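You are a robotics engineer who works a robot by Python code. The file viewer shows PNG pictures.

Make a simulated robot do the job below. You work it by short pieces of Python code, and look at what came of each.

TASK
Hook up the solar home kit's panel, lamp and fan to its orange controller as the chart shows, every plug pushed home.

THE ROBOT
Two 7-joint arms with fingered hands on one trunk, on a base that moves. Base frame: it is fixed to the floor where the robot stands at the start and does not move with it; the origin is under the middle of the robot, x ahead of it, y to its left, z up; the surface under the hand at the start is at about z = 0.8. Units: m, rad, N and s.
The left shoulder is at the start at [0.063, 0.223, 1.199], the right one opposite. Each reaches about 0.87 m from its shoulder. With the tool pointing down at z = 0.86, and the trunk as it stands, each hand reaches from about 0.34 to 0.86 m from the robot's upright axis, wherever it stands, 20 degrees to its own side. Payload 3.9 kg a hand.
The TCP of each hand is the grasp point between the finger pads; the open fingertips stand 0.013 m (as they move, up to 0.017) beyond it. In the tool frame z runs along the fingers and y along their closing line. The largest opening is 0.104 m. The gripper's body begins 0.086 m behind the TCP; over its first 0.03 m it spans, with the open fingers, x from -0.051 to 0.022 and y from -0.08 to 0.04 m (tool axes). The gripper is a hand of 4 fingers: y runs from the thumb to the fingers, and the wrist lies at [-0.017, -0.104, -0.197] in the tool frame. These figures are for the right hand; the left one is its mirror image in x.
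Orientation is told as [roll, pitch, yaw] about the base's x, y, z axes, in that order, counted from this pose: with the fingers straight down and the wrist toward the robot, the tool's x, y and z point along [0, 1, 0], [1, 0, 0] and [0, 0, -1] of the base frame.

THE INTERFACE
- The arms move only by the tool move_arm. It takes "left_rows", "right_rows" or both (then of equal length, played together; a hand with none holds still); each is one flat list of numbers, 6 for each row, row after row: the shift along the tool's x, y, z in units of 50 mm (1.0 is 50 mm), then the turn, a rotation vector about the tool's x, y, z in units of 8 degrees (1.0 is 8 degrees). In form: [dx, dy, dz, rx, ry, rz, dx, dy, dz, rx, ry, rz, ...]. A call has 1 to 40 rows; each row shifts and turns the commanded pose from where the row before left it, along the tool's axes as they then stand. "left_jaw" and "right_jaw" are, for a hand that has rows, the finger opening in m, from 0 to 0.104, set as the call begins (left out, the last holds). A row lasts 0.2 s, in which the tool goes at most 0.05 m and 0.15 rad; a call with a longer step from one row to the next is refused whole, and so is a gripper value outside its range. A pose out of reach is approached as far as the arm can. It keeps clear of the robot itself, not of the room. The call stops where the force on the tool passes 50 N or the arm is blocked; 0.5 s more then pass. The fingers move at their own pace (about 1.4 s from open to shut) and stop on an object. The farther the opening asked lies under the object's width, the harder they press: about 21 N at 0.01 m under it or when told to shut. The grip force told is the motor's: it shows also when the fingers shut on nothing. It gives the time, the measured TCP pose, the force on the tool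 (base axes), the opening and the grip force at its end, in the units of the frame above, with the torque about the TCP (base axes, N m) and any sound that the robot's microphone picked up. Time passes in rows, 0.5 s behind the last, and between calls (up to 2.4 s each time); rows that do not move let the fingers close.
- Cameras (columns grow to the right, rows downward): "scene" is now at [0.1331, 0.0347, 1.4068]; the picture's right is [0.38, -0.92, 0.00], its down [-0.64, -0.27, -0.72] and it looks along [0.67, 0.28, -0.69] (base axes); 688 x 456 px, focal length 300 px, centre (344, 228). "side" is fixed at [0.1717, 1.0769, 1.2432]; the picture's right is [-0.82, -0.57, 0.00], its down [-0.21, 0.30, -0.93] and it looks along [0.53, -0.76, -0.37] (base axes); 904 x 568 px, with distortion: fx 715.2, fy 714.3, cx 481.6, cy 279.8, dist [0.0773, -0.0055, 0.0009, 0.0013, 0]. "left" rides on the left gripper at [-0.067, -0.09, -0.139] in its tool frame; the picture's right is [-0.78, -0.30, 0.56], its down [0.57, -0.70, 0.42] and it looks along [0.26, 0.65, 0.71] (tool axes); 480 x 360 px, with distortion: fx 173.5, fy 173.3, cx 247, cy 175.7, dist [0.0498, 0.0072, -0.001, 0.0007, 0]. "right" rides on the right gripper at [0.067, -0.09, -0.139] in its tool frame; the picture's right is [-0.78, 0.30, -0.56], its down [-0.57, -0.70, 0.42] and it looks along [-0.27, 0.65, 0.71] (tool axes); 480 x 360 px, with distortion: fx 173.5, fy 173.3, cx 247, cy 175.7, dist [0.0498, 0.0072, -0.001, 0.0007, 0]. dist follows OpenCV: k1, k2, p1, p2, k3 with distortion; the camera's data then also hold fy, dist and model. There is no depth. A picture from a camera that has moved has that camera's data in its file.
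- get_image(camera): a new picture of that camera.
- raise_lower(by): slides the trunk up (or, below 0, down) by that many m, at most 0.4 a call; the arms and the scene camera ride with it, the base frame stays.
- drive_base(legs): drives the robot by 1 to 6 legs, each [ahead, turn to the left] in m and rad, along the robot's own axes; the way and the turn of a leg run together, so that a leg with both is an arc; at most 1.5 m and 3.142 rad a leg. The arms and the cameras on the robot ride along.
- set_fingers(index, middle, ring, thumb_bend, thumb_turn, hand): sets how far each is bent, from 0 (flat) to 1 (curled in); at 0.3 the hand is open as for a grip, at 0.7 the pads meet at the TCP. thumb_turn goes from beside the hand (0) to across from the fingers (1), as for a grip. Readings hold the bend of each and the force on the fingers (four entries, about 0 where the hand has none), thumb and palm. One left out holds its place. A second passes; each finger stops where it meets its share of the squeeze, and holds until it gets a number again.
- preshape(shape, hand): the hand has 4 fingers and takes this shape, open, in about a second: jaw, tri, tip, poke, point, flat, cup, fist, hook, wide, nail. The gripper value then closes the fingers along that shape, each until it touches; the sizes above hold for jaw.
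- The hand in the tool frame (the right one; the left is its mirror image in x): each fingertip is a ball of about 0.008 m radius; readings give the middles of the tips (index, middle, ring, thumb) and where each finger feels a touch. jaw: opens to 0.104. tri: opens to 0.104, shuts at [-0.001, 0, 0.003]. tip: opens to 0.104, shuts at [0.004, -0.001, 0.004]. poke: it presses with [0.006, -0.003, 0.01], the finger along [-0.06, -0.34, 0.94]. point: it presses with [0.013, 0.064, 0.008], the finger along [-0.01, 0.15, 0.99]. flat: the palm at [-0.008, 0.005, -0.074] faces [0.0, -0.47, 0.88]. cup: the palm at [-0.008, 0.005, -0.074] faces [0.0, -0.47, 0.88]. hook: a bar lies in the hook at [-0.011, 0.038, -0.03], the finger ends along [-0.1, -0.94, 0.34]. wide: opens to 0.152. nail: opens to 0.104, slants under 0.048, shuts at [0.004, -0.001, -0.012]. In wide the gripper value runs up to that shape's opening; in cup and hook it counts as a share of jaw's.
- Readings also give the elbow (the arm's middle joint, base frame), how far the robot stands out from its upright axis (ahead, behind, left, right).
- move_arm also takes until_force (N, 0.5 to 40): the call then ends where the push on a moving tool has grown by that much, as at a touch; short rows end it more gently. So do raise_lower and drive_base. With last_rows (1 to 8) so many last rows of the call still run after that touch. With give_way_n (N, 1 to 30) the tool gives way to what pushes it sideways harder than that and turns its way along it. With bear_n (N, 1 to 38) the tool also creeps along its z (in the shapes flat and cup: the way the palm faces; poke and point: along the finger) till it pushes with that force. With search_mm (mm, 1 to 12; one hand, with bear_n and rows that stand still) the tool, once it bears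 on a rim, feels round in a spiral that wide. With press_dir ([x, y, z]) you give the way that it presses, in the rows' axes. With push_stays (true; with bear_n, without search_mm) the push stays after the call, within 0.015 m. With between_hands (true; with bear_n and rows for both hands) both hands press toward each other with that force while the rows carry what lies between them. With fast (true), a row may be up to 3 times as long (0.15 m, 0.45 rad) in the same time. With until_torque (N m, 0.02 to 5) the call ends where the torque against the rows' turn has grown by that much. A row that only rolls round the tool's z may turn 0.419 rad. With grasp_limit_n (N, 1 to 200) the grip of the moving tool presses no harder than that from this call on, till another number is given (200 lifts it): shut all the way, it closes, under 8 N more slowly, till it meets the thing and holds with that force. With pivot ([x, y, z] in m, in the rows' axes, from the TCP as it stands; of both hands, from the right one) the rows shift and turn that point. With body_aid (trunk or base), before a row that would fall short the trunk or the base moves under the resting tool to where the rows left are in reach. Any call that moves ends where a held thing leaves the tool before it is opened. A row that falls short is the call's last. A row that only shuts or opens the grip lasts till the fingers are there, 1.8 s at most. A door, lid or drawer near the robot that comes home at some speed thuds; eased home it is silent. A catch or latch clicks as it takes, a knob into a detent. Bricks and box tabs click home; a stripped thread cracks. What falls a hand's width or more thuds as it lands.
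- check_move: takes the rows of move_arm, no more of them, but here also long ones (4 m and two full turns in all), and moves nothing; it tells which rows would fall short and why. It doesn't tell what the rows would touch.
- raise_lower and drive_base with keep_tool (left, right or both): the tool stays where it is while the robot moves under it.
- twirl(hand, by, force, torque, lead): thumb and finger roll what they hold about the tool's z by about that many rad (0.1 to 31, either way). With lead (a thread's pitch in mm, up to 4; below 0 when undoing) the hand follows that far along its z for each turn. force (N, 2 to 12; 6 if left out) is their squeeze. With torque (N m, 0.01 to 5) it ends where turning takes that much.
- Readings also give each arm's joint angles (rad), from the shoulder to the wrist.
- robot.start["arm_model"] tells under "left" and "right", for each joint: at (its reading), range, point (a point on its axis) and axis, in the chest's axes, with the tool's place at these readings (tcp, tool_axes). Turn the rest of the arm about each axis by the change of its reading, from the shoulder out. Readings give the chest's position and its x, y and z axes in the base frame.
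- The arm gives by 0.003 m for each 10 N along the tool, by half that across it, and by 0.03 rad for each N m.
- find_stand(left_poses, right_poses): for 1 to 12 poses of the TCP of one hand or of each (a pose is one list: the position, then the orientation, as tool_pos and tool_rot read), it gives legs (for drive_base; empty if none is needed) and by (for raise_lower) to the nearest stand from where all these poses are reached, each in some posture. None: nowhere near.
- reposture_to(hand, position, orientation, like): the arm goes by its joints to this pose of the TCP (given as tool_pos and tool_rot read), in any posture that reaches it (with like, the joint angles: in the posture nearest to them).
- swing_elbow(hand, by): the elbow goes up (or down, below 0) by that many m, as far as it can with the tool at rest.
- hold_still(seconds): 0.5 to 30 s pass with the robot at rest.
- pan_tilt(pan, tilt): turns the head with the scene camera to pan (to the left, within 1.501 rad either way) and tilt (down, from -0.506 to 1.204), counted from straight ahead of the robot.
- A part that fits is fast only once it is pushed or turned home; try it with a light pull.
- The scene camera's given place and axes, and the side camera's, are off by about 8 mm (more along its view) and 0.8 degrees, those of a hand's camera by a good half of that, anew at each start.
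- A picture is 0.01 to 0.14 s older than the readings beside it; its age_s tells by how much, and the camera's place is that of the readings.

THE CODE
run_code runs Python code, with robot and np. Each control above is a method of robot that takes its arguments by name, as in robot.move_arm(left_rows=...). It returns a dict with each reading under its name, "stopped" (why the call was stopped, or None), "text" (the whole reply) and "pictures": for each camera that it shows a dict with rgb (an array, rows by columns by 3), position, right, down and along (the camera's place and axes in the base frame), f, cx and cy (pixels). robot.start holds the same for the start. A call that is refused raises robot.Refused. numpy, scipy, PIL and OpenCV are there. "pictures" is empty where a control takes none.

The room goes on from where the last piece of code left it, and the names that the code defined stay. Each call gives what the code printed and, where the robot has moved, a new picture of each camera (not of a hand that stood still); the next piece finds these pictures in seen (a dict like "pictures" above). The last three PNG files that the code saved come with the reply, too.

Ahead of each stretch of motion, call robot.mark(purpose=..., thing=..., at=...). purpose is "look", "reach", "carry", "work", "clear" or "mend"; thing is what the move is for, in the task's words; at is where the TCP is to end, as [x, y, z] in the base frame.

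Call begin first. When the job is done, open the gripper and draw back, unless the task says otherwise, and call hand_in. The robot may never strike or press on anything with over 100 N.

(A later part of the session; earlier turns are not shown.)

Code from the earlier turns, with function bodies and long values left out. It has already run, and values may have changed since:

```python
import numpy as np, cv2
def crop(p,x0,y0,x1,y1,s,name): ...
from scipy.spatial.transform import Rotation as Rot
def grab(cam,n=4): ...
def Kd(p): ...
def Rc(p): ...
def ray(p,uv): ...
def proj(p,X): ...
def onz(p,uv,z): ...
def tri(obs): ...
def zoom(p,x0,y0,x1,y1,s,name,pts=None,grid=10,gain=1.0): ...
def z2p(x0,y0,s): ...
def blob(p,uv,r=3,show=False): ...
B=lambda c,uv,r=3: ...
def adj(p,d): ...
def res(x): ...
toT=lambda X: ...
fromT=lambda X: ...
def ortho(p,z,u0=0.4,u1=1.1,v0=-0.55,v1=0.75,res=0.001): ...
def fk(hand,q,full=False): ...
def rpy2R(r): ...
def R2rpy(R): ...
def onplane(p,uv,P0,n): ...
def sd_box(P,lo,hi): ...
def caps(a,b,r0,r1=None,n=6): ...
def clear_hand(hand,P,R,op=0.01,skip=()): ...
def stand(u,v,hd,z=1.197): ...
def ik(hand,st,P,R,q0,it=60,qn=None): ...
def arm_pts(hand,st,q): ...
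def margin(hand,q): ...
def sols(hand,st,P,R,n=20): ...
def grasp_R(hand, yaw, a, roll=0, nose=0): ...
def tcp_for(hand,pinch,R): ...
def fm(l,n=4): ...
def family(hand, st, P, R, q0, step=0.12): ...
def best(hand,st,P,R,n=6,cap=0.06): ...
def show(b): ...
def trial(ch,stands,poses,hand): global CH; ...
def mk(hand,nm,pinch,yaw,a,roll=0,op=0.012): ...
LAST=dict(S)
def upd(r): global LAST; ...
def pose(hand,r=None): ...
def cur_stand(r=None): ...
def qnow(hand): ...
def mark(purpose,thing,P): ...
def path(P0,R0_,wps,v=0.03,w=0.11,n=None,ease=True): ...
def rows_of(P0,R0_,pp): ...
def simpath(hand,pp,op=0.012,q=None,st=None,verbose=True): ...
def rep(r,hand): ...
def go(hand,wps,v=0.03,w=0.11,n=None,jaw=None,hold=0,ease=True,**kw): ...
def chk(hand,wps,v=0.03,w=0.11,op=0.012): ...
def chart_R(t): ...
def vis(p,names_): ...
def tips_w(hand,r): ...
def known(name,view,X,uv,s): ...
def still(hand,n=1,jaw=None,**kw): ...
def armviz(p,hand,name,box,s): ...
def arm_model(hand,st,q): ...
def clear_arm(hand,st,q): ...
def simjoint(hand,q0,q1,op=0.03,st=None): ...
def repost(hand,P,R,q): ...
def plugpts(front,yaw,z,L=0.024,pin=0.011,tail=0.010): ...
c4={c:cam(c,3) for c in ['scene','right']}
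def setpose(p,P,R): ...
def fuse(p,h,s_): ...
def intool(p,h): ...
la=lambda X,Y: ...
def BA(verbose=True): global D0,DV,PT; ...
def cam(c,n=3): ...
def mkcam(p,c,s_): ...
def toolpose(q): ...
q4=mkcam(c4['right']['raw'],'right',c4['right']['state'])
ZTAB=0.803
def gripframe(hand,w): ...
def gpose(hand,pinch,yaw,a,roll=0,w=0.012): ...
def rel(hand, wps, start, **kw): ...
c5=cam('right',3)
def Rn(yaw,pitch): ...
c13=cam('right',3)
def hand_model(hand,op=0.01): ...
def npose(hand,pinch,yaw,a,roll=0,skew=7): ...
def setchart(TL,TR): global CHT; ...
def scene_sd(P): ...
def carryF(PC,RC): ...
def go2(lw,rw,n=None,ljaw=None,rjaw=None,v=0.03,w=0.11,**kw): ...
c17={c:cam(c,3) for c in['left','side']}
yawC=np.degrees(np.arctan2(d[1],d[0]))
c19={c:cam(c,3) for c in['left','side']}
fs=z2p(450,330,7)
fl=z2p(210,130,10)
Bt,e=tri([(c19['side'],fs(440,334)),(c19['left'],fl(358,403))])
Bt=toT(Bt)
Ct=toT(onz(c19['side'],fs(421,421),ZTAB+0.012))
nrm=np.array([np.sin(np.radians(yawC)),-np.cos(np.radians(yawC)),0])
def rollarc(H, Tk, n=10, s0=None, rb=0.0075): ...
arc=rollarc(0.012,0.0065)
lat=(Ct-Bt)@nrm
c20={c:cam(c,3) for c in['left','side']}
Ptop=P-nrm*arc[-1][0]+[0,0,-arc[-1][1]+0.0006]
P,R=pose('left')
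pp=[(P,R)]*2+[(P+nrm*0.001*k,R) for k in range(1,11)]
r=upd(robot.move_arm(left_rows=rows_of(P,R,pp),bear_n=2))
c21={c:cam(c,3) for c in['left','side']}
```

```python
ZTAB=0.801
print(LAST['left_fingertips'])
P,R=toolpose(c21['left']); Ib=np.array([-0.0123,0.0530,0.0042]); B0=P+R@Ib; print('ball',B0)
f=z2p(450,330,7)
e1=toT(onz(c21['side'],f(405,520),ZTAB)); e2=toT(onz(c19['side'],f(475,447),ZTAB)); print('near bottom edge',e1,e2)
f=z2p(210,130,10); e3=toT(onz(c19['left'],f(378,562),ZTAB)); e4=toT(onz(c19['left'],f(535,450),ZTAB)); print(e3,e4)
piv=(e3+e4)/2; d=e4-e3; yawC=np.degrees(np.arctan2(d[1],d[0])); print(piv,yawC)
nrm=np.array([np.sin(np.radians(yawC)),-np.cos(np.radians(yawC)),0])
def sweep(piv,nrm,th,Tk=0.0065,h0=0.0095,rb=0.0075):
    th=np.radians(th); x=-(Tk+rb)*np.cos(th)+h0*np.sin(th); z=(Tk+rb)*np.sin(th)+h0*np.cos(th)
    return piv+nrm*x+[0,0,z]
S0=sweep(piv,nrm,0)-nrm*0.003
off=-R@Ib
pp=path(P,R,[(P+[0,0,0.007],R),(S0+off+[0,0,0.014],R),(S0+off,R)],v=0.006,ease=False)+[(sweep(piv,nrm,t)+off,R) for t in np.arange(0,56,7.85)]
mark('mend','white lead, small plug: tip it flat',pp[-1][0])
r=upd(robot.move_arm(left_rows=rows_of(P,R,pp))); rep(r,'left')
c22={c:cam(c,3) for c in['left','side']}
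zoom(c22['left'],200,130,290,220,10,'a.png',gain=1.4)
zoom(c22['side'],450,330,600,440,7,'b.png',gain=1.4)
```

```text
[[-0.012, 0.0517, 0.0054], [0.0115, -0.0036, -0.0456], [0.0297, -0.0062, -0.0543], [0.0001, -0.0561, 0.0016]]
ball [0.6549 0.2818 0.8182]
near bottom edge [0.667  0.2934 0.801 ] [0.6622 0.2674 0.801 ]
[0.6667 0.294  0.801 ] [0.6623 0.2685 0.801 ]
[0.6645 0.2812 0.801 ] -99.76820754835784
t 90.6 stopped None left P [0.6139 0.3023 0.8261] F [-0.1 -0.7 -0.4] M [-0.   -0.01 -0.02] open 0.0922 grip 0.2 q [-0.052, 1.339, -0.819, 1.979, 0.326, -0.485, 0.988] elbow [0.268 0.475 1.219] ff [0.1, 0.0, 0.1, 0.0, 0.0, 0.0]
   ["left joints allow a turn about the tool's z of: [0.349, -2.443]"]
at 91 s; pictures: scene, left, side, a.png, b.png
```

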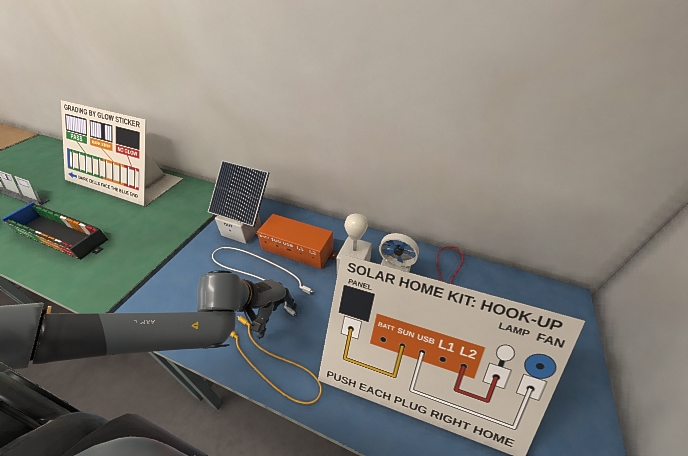

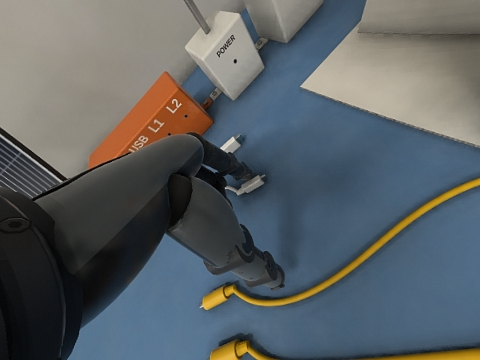

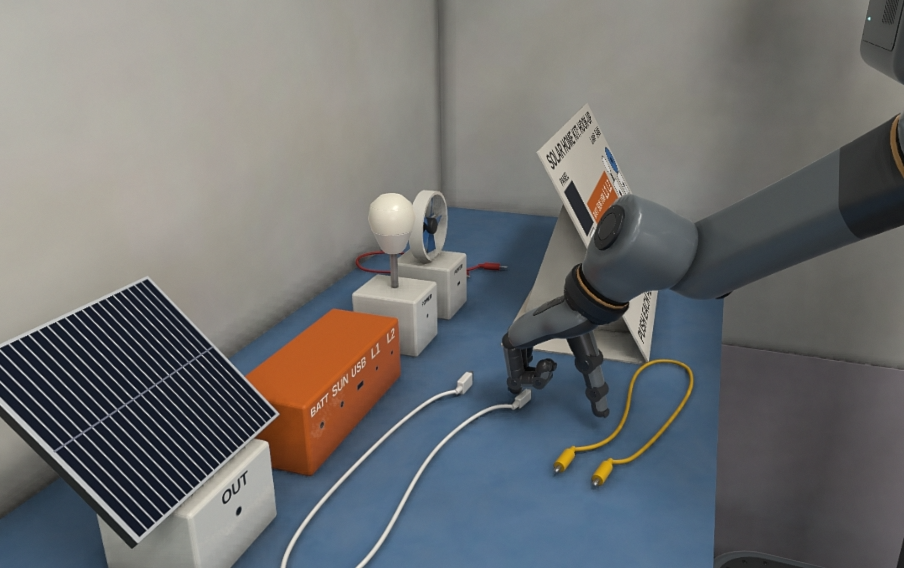

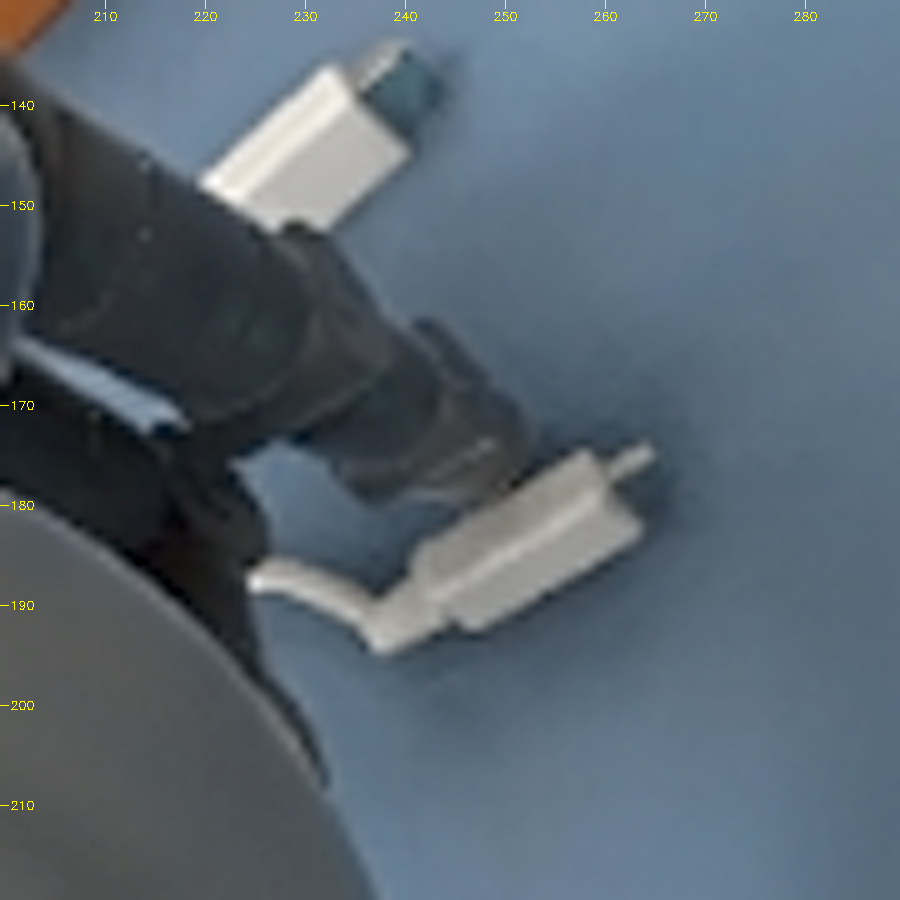

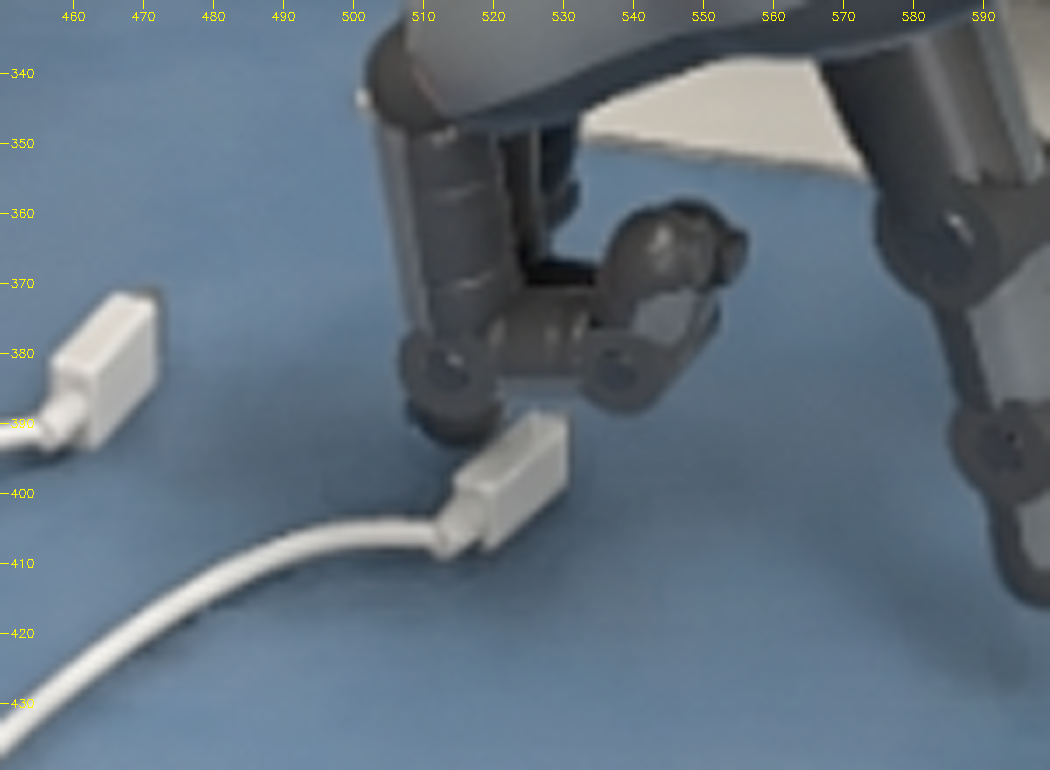

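```python
f=z2p(230,110,6); ct=c13['tool']; X=np.array([1.,0,0])
for n,xy,x in[('PIP',(200,265),0.0195),('DIP',(113,412),0.017),('midPIP',(283,425),-0.002)]:
    print(n,[onplane(ct,f(*xy),[x+dx,0,0],X) for dx in(-0.002,0,0.002)])
f=z2p(190,160,10); ct=c5['tool']
print('tip-shape DIP',onplane(ct,f(570,185),[0.017,0,0],X))
f=z2p(190,150,8); print('tip-shape PIP,DIP',onplane(c4['right']['raw'] and q4['tool'],f(570,85),[0.0195,0,0],X),onplane(q4['tool'],f(462,222),[0.017,0,0],X))
f=z2p(420,250,6); s_=c17['side']['state']; P_=np.array(s_['left_tool_pos']); R_=rpy2R(s_['left_tool_rot'])
for n,xy,x in[('idx PIP outer',(235,448),-0.011),('idx DIP outer',(277,575),-0.01),('ring MCP outer',(270,378),0.039),('ring PIP',(332,625),0.046),('ring PIP bottom',(332,665),0.04),('thumb nail',(697,760),0.007),('thumb nail',(742,755),0.0),('thumb ball',(714,712),0),('thumb IP',(793,698),0.009)]:
    print(n,(onplane(c17['side'],f(*xy),P_+R_[:,0]*x,R_[:,0])-P_)@R_)
print(LAST['left_fingertips'],LAST['left_bend'])
```

```text
PIP [array([ 0.0175,  0.0521, -0.0271]), array([ 0.0195,  0.0463, -0.0317]), array([ 0.0215,  0.0406, -0.0363])]
DIP [array([ 0.015 ,  0.029 , -0.0086]), array([ 0.017 ,  0.0244, -0.0136]), array([ 0.019 ,  0.0199, -0.0187])]
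midPIP [array([-0.004 ,  0.0276, -0.0317]), array([-0.002 ,  0.0243, -0.0348]), array([ 0.    ,  0.021 , -0.0378])]
tip-shape DIP [ 0.017   0.0276 -0.0087]
tip-shape PIP,DIP [ 0.0195  0.0357 -0.0325] [ 0.017   0.028  -0.0099]
idx PIP outer [-0.011   0.0665 -0.0384]
idx DIP outer [-0.01    0.0578 -0.0128]
ring MCP outer [ 0.039   0.0356 -0.0817]
ring PIP [ 0.046   0.0215 -0.0385]
ring PIP bottom [ 0.04    0.0243 -0.0265]
thumb nail [ 0.007  -0.0341 -0.0012]
thumb nail [-0.     -0.0405  0.0003]
thumb ball [-0.     -0.035  -0.0077]
thumb IP [ 0.009  -0.0528 -0.0194]
[[-0.0099, 0.0497, 0.0051], [0.0115, -0.0036, -0.0456], [0.0297, -0.0062, -0.0543], [0.0001, -0.0561, 0.0016]] [0.35, 0.93, 0.95, 0.36, 0.98]
at 91 s; pictures: none, as the robot has not moved
```

```python
f=z2p(200,130,10)
e3=toT(onz(c22['left'],f(470,631),ZTAB)); e4=toT(onz(c22['left'],f(645,530),ZTAB)); print(e3,e4)
E=np.array([toT(onz(c22['left'],f(*xy),ZTAB+0.012)) for xy in[(412,556),(428,588),(587,450),(606,484)]]); print(E)
f=z2p(450,330,7); print(toT(onz(c22['side'],f(490,550),ZTAB)),toT(onz(c22['side'],f(570,474),ZTAB)))
d=(e4-e3)+(E[2]+E[3]-E[0]-E[1])/2; yawC=np.degrees(np.arctan2(d[1],d[0])); dC=np.array([np.cos(np.radians(yawC)),np.sin(np.radians(yawC)),0]); Cc=E.mean(0); print(Cc,yawC)
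pin=Cc-dC*0.002
RC=grasp_R('left',yawC,0); T=np.array([pin[0],pin[1],ZTAB+0.032])-RC@np.array([-0.007,0,0.004])
P,R=toolpose(c22['left'])
mark('reach','white lead, small plug',T)
r=rel('left',[(P+[0,0,0.012],R),(T,RC)],(P,R),v=0.012)
r=upd(robot.preshape(shape='tip',hand='left')); print(r['left_fingertips'],r['left_bend'])
r=upd(robot.set_fingers(index=0.62,thumb_bend=0.62,thumb_turn=0.92,hand='left')); print(r['left_fingertips'],r['left_bend'],r['left_opening'],r['left_shape'])
c23={c:cam(c,3) for c in['left','side']}
zoom(c23['left'],200,150,310,260,9,'a.png',gain=1.4,pts=proj(c23['left']['tool'],np.array(LAST['left_fingertips'])[[0,3]]))
zoom(c23['side'],470,310,600,430,8,'b.png',gain=1.4,pts=proj(c23['side'],tips_w('left',LAST)[[0,3]]))
```

```text
[0.6527 0.2986 0.801 ] [0.6459 0.274  0.801 ]
[[0.6581 0.2962 0.813 ]
 [0.6529 0.2969 0.813 ]
 [0.6515 0.2719 0.813 ]
 [0.6461 0.2728 0.813 ]]
[0.6514 0.2978 0.801 ] [0.6449 0.2707 0.801 ]
[0.6521 0.2845 0.813 ] -105.4774372525043
t 92.3 stopped None left P [0.6529 0.2933 0.8371] F [-0.5 -1.1  0.3] M [0.   0.01 0.01] open 0.0922 grip 0.1 q [0.044, 1.299, -0.845, 1.93, 0.339, -0.459, 0.902] elbow [0.285 0.471 1.21 ] ff [0.0, 0.0, 0.1, 0.0, 0.1, 0.1]
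   ["left joints allow a turn about the tool's z of: [0.349, -2.793]"]
[[-0.0124, 0.0546, 0.0033], [0.0115, -0.0036, -0.0456], [0.0297, -0.0062, -0.0543], [-0.0002, -0.0605, 0.001]] [0.33, 0.93, 0.95, 0.36, 0.97]
[[-0.0087, 0.0271, 0.0068], [0.0115, -0.0036, -0.0456], [0.0297, -0.0062, -0.0543], [-0.0107, -0.0206, 0.0026]] [0.52, 0.93, 0.95, 0.61, 0.93] 0.0334 fingers
at 95 s; pictures: scene, left, side, a.png, b.png
```

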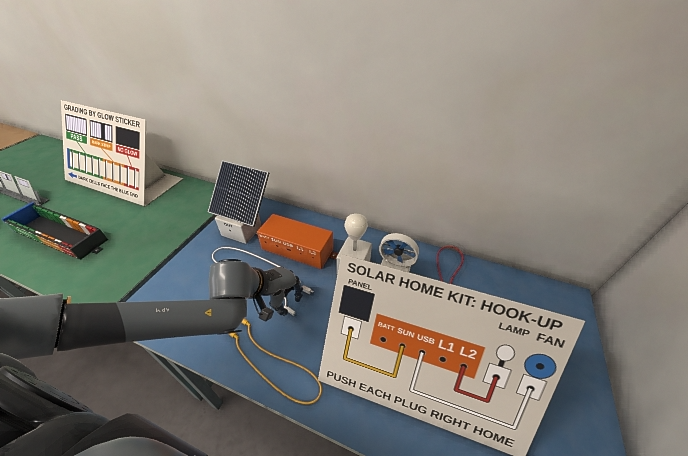

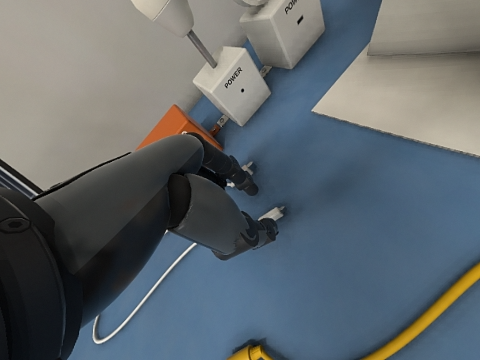

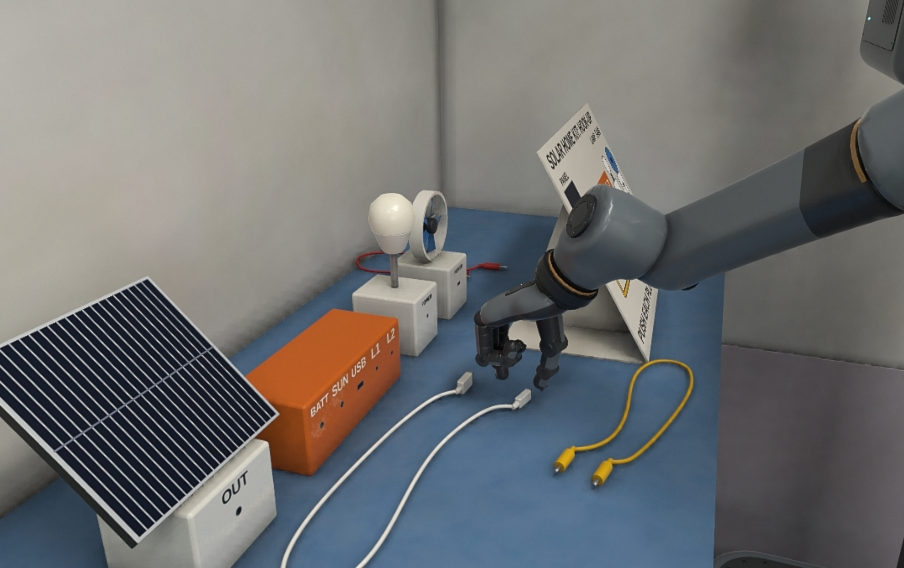

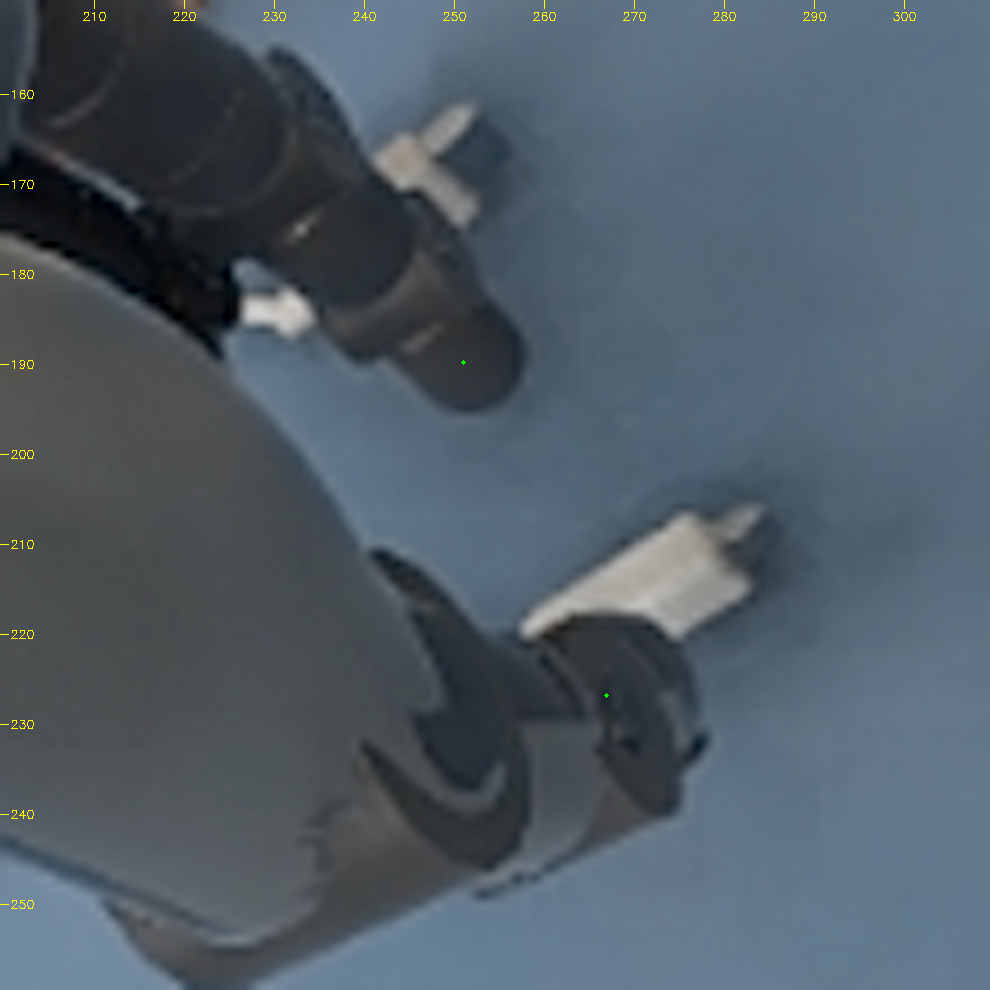

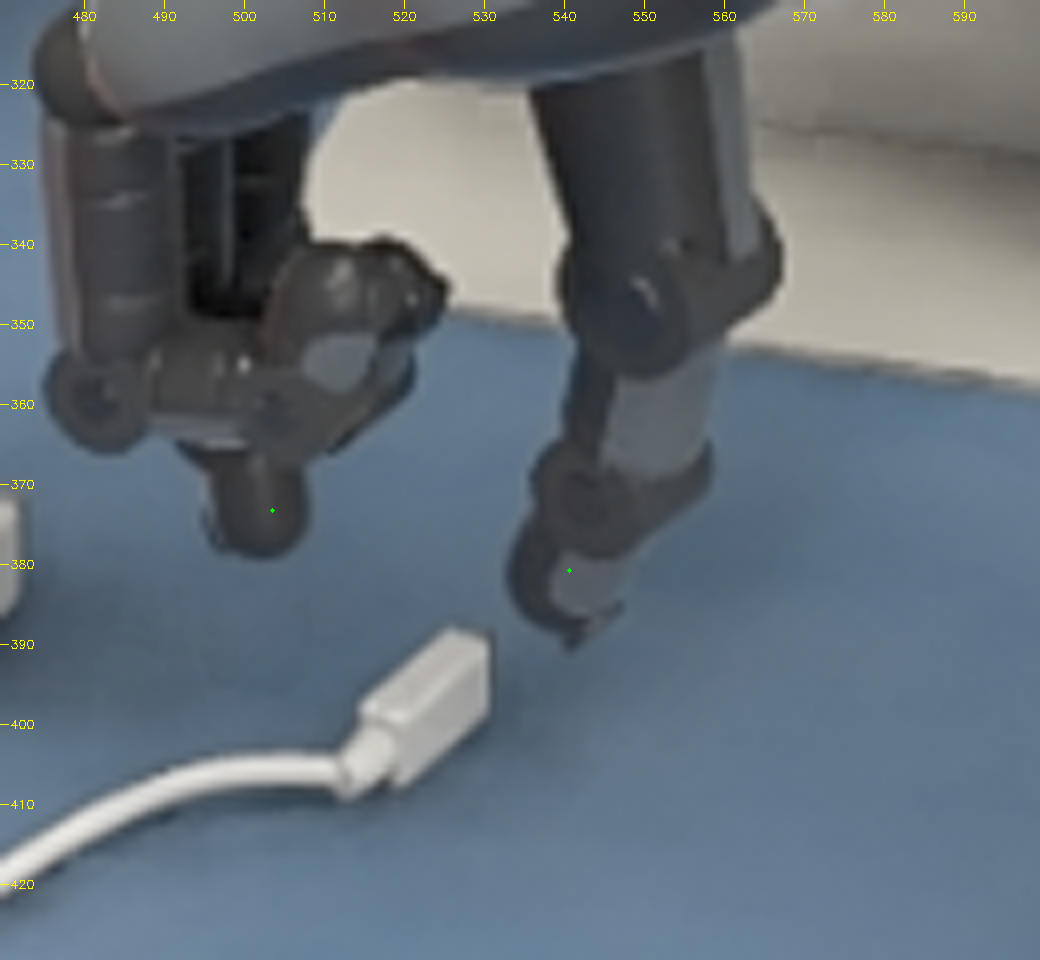

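```python
print(LAST['left_finger forces'])
def fing(hand,**kw):
    r=upd(robot.set_fingers(hand=hand,**kw)); print('tips',r[hand+'_fingertips'][0],r[hand+'_fingertips'][3],'bend',r[hand+'_bend'],'open',r[hand+'_opening'],'ff',r[hand+'_finger forces'],'touch',r.get(hand+'_touch'),'grip',r[hand+'_gripper_force'],r['stopped']); return r
r=fing('left',index=0.70,thumb_bend=0.66,thumb_turn=0.945)
c24={c:cam(c,3) for c in['left','side']}
zoom(c24['left'],200,150,310,260,9,'a.png',gain=1.4,pts=proj(c24['left']['tool'],np.array(LAST['left_fingertips'])[[0,3]]))
zoom(c24['side'],470,310,600,430,8,'b.png',gain=1.4,pts=proj(c24['side'],tips_w('left',LAST)[[0,3]]))
```

```text
[0.0, 0.0, 0.0, 0.0, 0.1, 0.1]
tips [-0.0078, 0.0077, 0.0037] [-0.0072, -0.0152, 0.0028] bend [0.7, 0.93, 0.95, 0.65, 0.97] open 0.0083 ff [0.0, 0.0, 0.0, 0.0, 0.0, 0.0] touch None grip 0.0 None
at 96 s; pictures: scene, left, side, a.png, b.png
```

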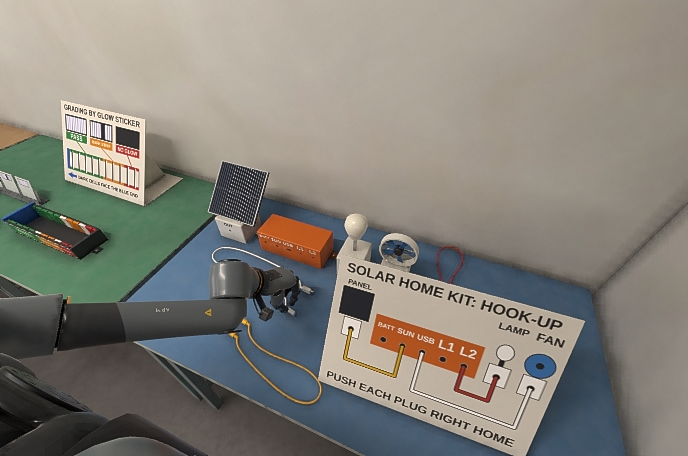

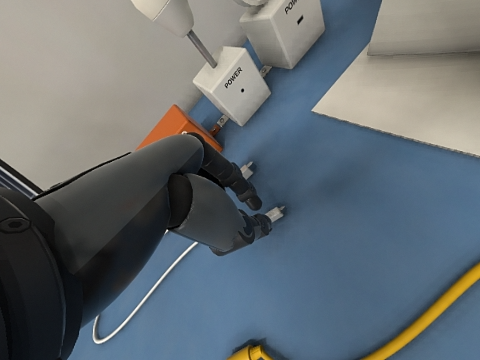

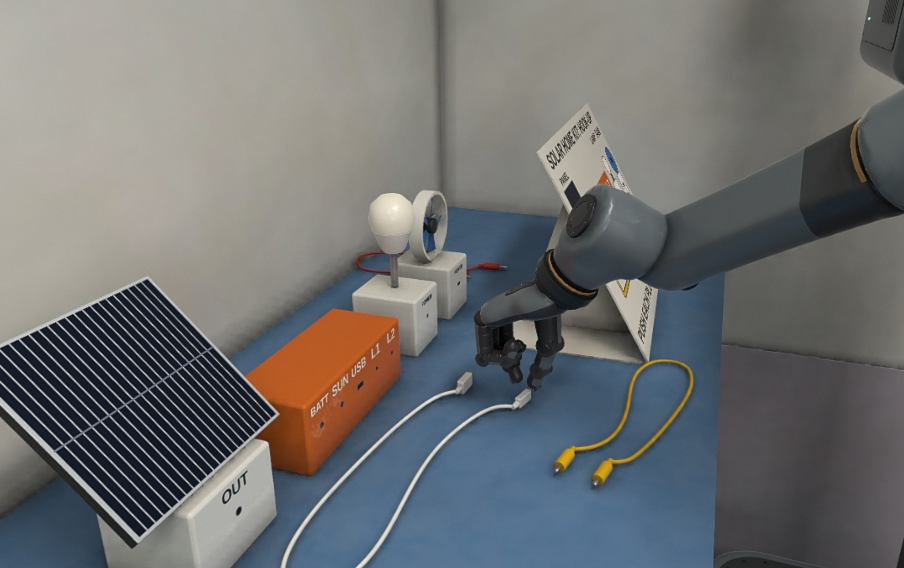

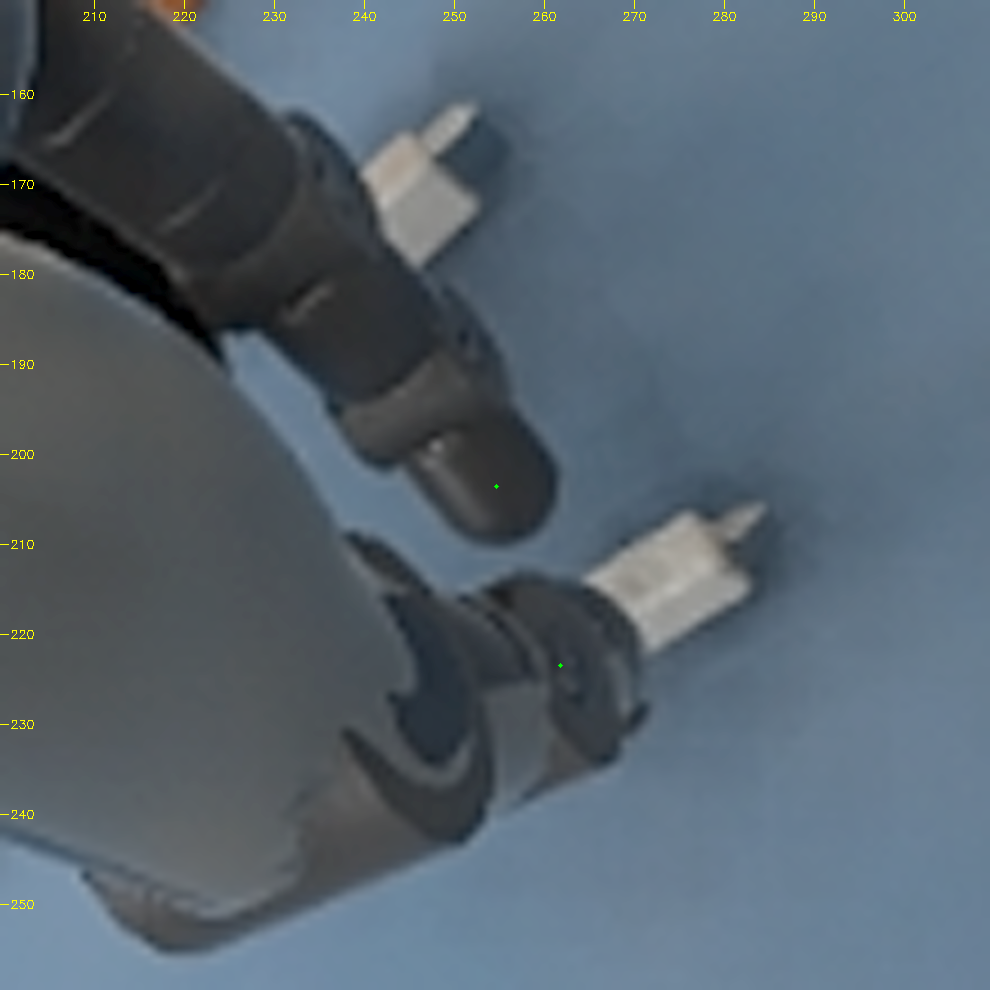

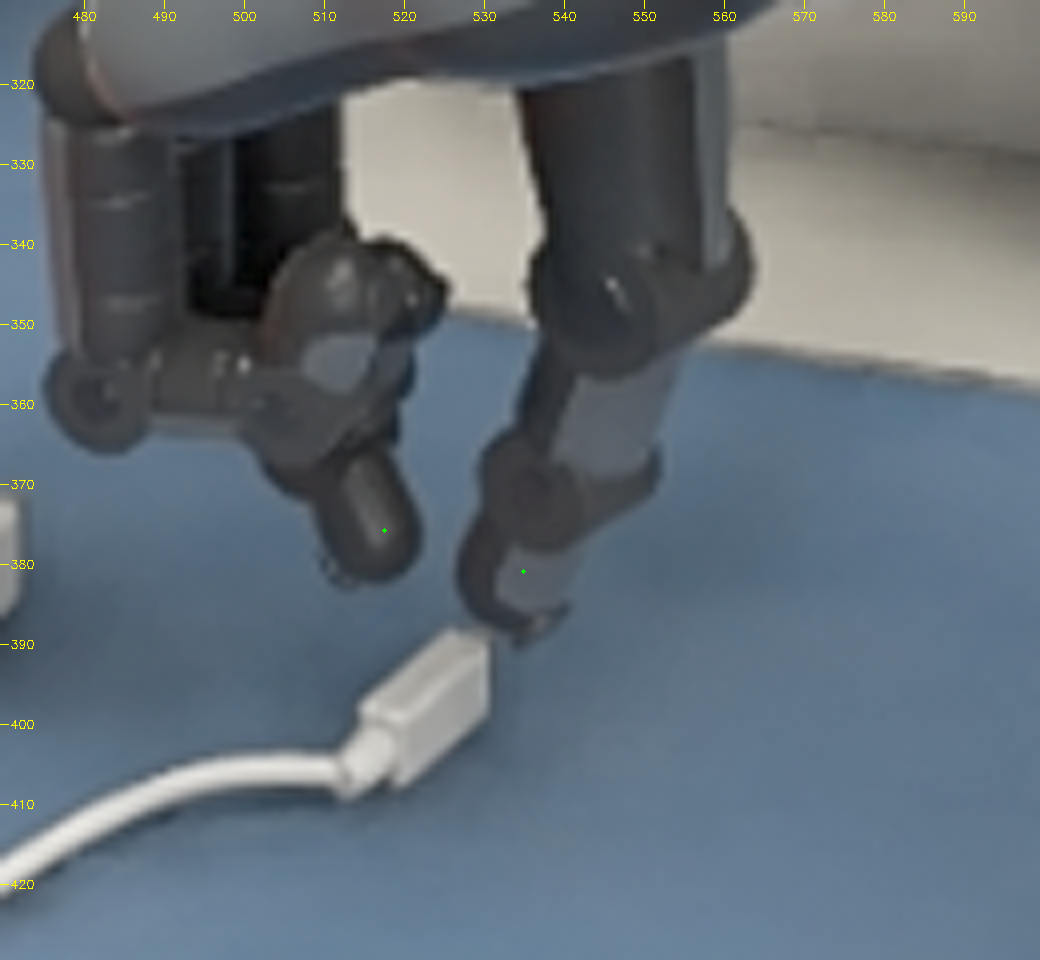

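```python
r=fing('left',index=0.63,thumb_bend=0.63)
I=np.array(r['left_fingertips'][0]); Tb=np.array(r['left_fingertips'][3])
P,R=toolpose(c24['left'])
mid=np.array([-0.0075,-0.0015,0.0033])
T=np.array([pin[0],pin[1],ZTAB+0.010])-RC@mid
mark('reach','white lead, small plug',T)
r=rel('left',[(T+[0,0,0.008],RC),(T+[0,0,-0.004],RC)],(P,R),v=0.003,ease=False,until_force=1.5); print(r['left_fingertips'])
c25={c:cam(c,3) for c in['left','side']}
Pt,Rt_=toolpose(c25['left']); print('ball heights',[(Pt+Rt_@np.array(r['left_fingertips'][i]))[2]-ZTAB for i in(0,3)])
zoom(c25['left'],200,150,310,260,9,'a.png',gain=1.4,pts=proj(c25['left']['tool'],np.array(LAST['left_fingertips'])[[0,3]]))
zoom(c25['side'],470,330,600,430,8,'b.png',gain=1.4,pts=proj(c25['side'],tips_w('left',LAST)[[0,3]]))
```

```text
tips [-0.0081, 0.0163, 0.0045] [-0.0075, -0.0188, 0.0026] bend [0.63, 0.93, 0.95, 0.63, 0.97] open 0.0209 ff [0.1, 0.0, 0.0, 0.0, 0.1, 0.1] touch None grip 0.0 None
t 99.6 stopped stopped in row 10 (left hand): the force on the tool changed by as much as was asked; the commanded pose now lies on the row's line, as far along as the tool got left P [0.6563 0.2945 0.8139] F [0.9 0.8 1.6] M [-0.01  0.09 -0.07] open 0.0211 grip 1.1 q [0.047, 1.227, -0.859, 1.852, 0.302, -0.433, 0.878] elbow [0.285 0.462 1.189] ff [0.1, 0.0, 0.0, 0.0, 2.1, 0.0]
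   ['left_touch: [-, -, -, [-0.0119, -0.0229, 0.0144]]', "left joints allow a turn about the tool's z of: [0.349, -3.665]"]
[[-0.0081, 0.0163, 0.0045], [0.0115, -0.0036, -0.0456], [0.0297, -0.0062, -0.0543], [-0.007, -0.0186, 0.0035]]
ball heights [np.float64(0.00857392453195005), np.float64(0.009493455671974793)]
at 100 s; pictures: scene, left, side, a.png, b.png
```

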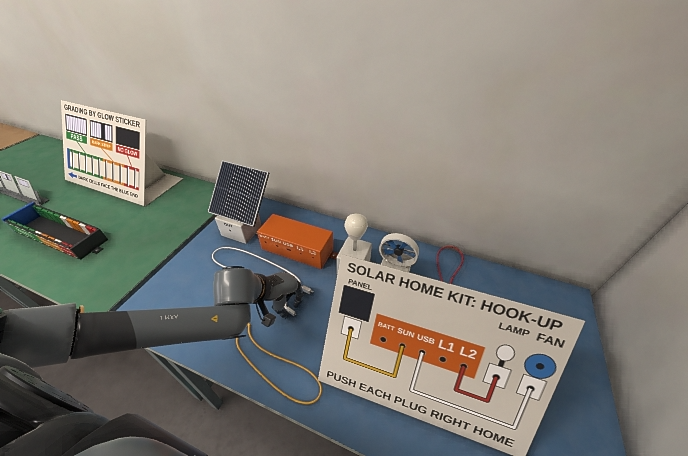

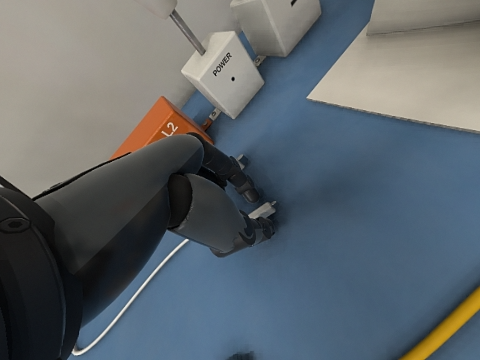

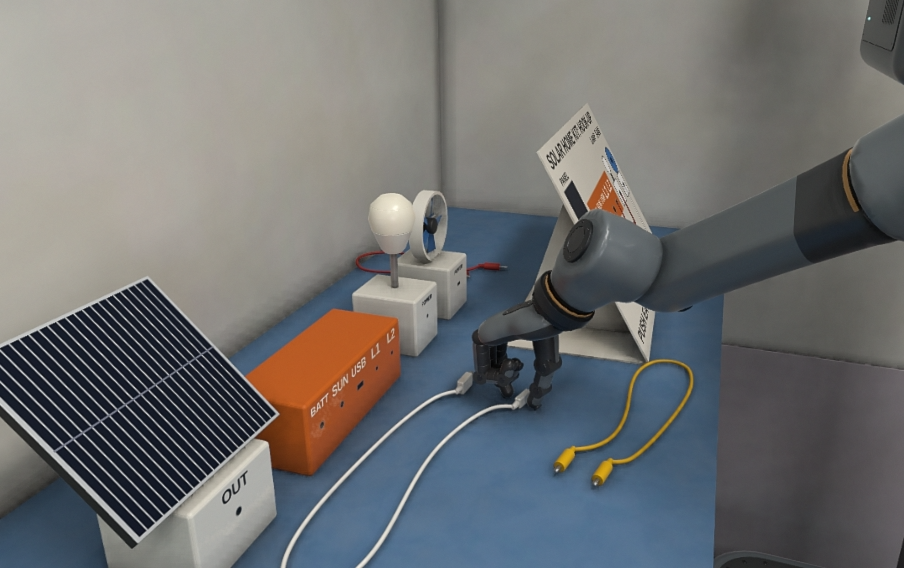

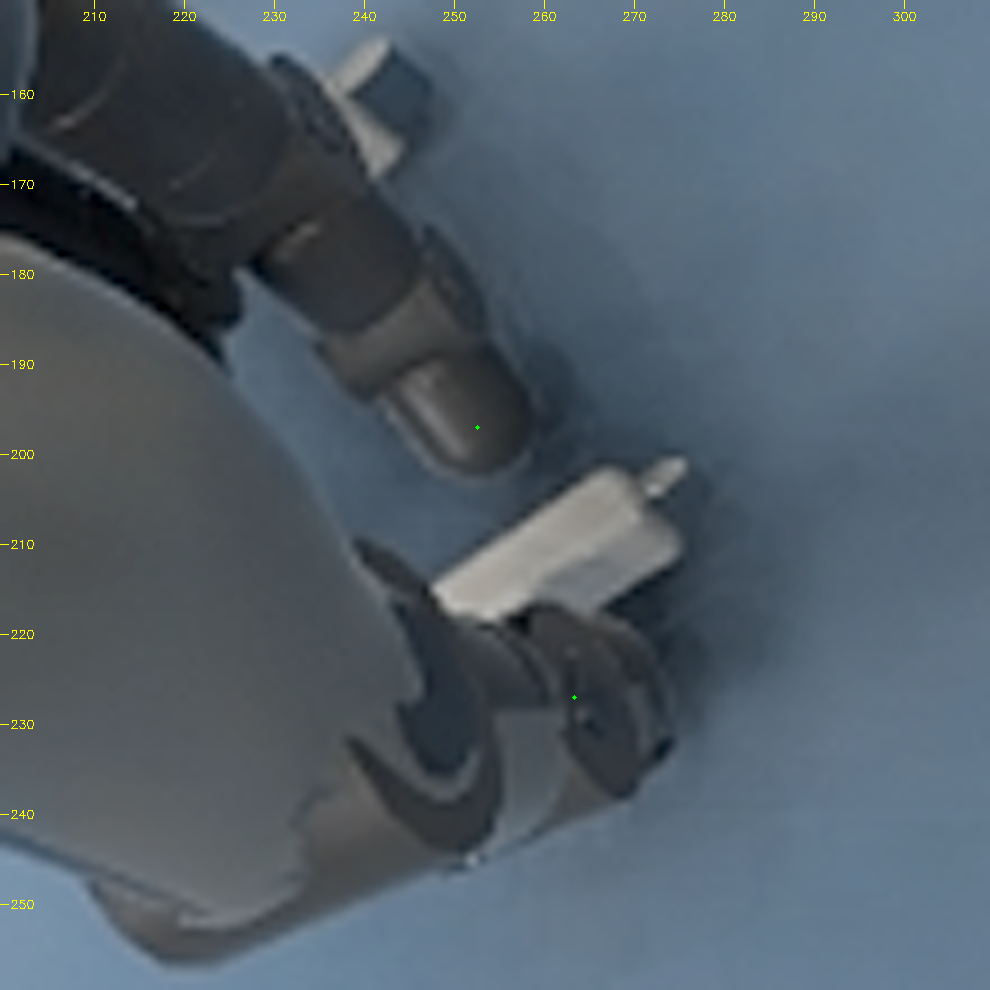

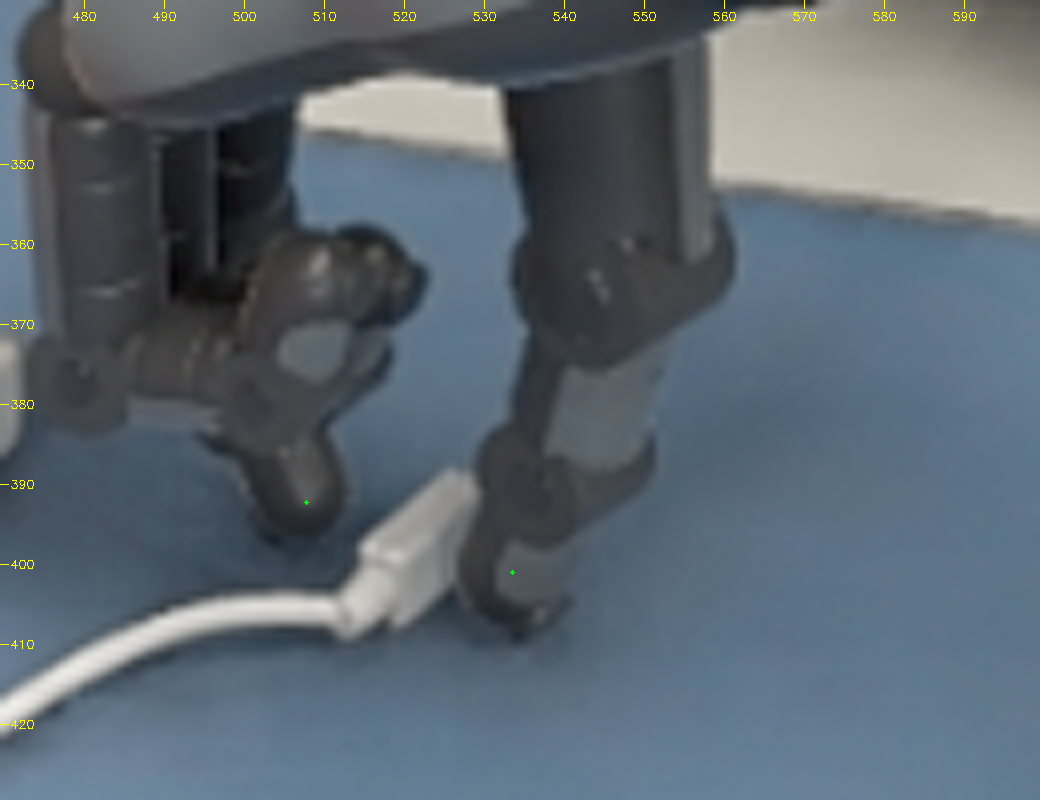

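```python
def delta(hand,d,n=1,rot=None,hold=0,jaw=None,**kw):
    P,R=pose(hand); R2=R if rot is None else Rot.from_rotvec(np.radians(rot)).as_matrix()@R
    return rel(hand,[(P+np.array(d,float),R2)],(P,R),n=n,hold=hold,jaw=jaw,ease=False,**kw)
mark('reach','white lead, small plug',pose('left')[0])
r=delta('left',[-0.0015,0.0004,0.0005])
r=fing('left',index=0.715,thumb_bend=0.715)
c26={c:cam(c,3) for c in['left','side']}
zoom(c26['left'],200,150,310,260,9,'a.png',gain=1.4,pts=proj(c26['left']['tool'],np.array(LAST['left_fingertips'])[[0,3]]))
zoom(c26['side'],470,330,600,430,8,'b.png',gain=1.4,pts=proj(c26['side'],tips_w('left',LAST)[[0,3]]))
```

```text
t 100.3 stopped None left P [0.6538 0.2936 0.8126] F [ 0.4  0.9 -0.4] M [-0.   -0.04 -0.01] open 0.0217 grip 0.1 q [0.037, 1.229, -0.853, 1.855, 0.293, -0.431, 0.881] elbow [0.283 0.461 1.189] ff [0.0, 0.1, 0.1, 0.0, 0.0, 0.0]
   ["left joints allow a turn about the tool's z of: [0.349, -3.665]"]
tips [-0.0082, 0.0107, 0.0046] [-0.0069, -0.0102, 0.0029] bend [0.67, 0.93, 0.95, 0.69, 0.97] open 0.0052 ff [4.6, 0.1, 0.2, 0.0, 4.2, 0.0] touch [[-0.0076, 0.0048, 0.0039], None, None, [-0.0067, -0.0034, 0.0037]] grip 4.4 None
at 102 s; pictures: scene, left, side, a.png, b.png
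```

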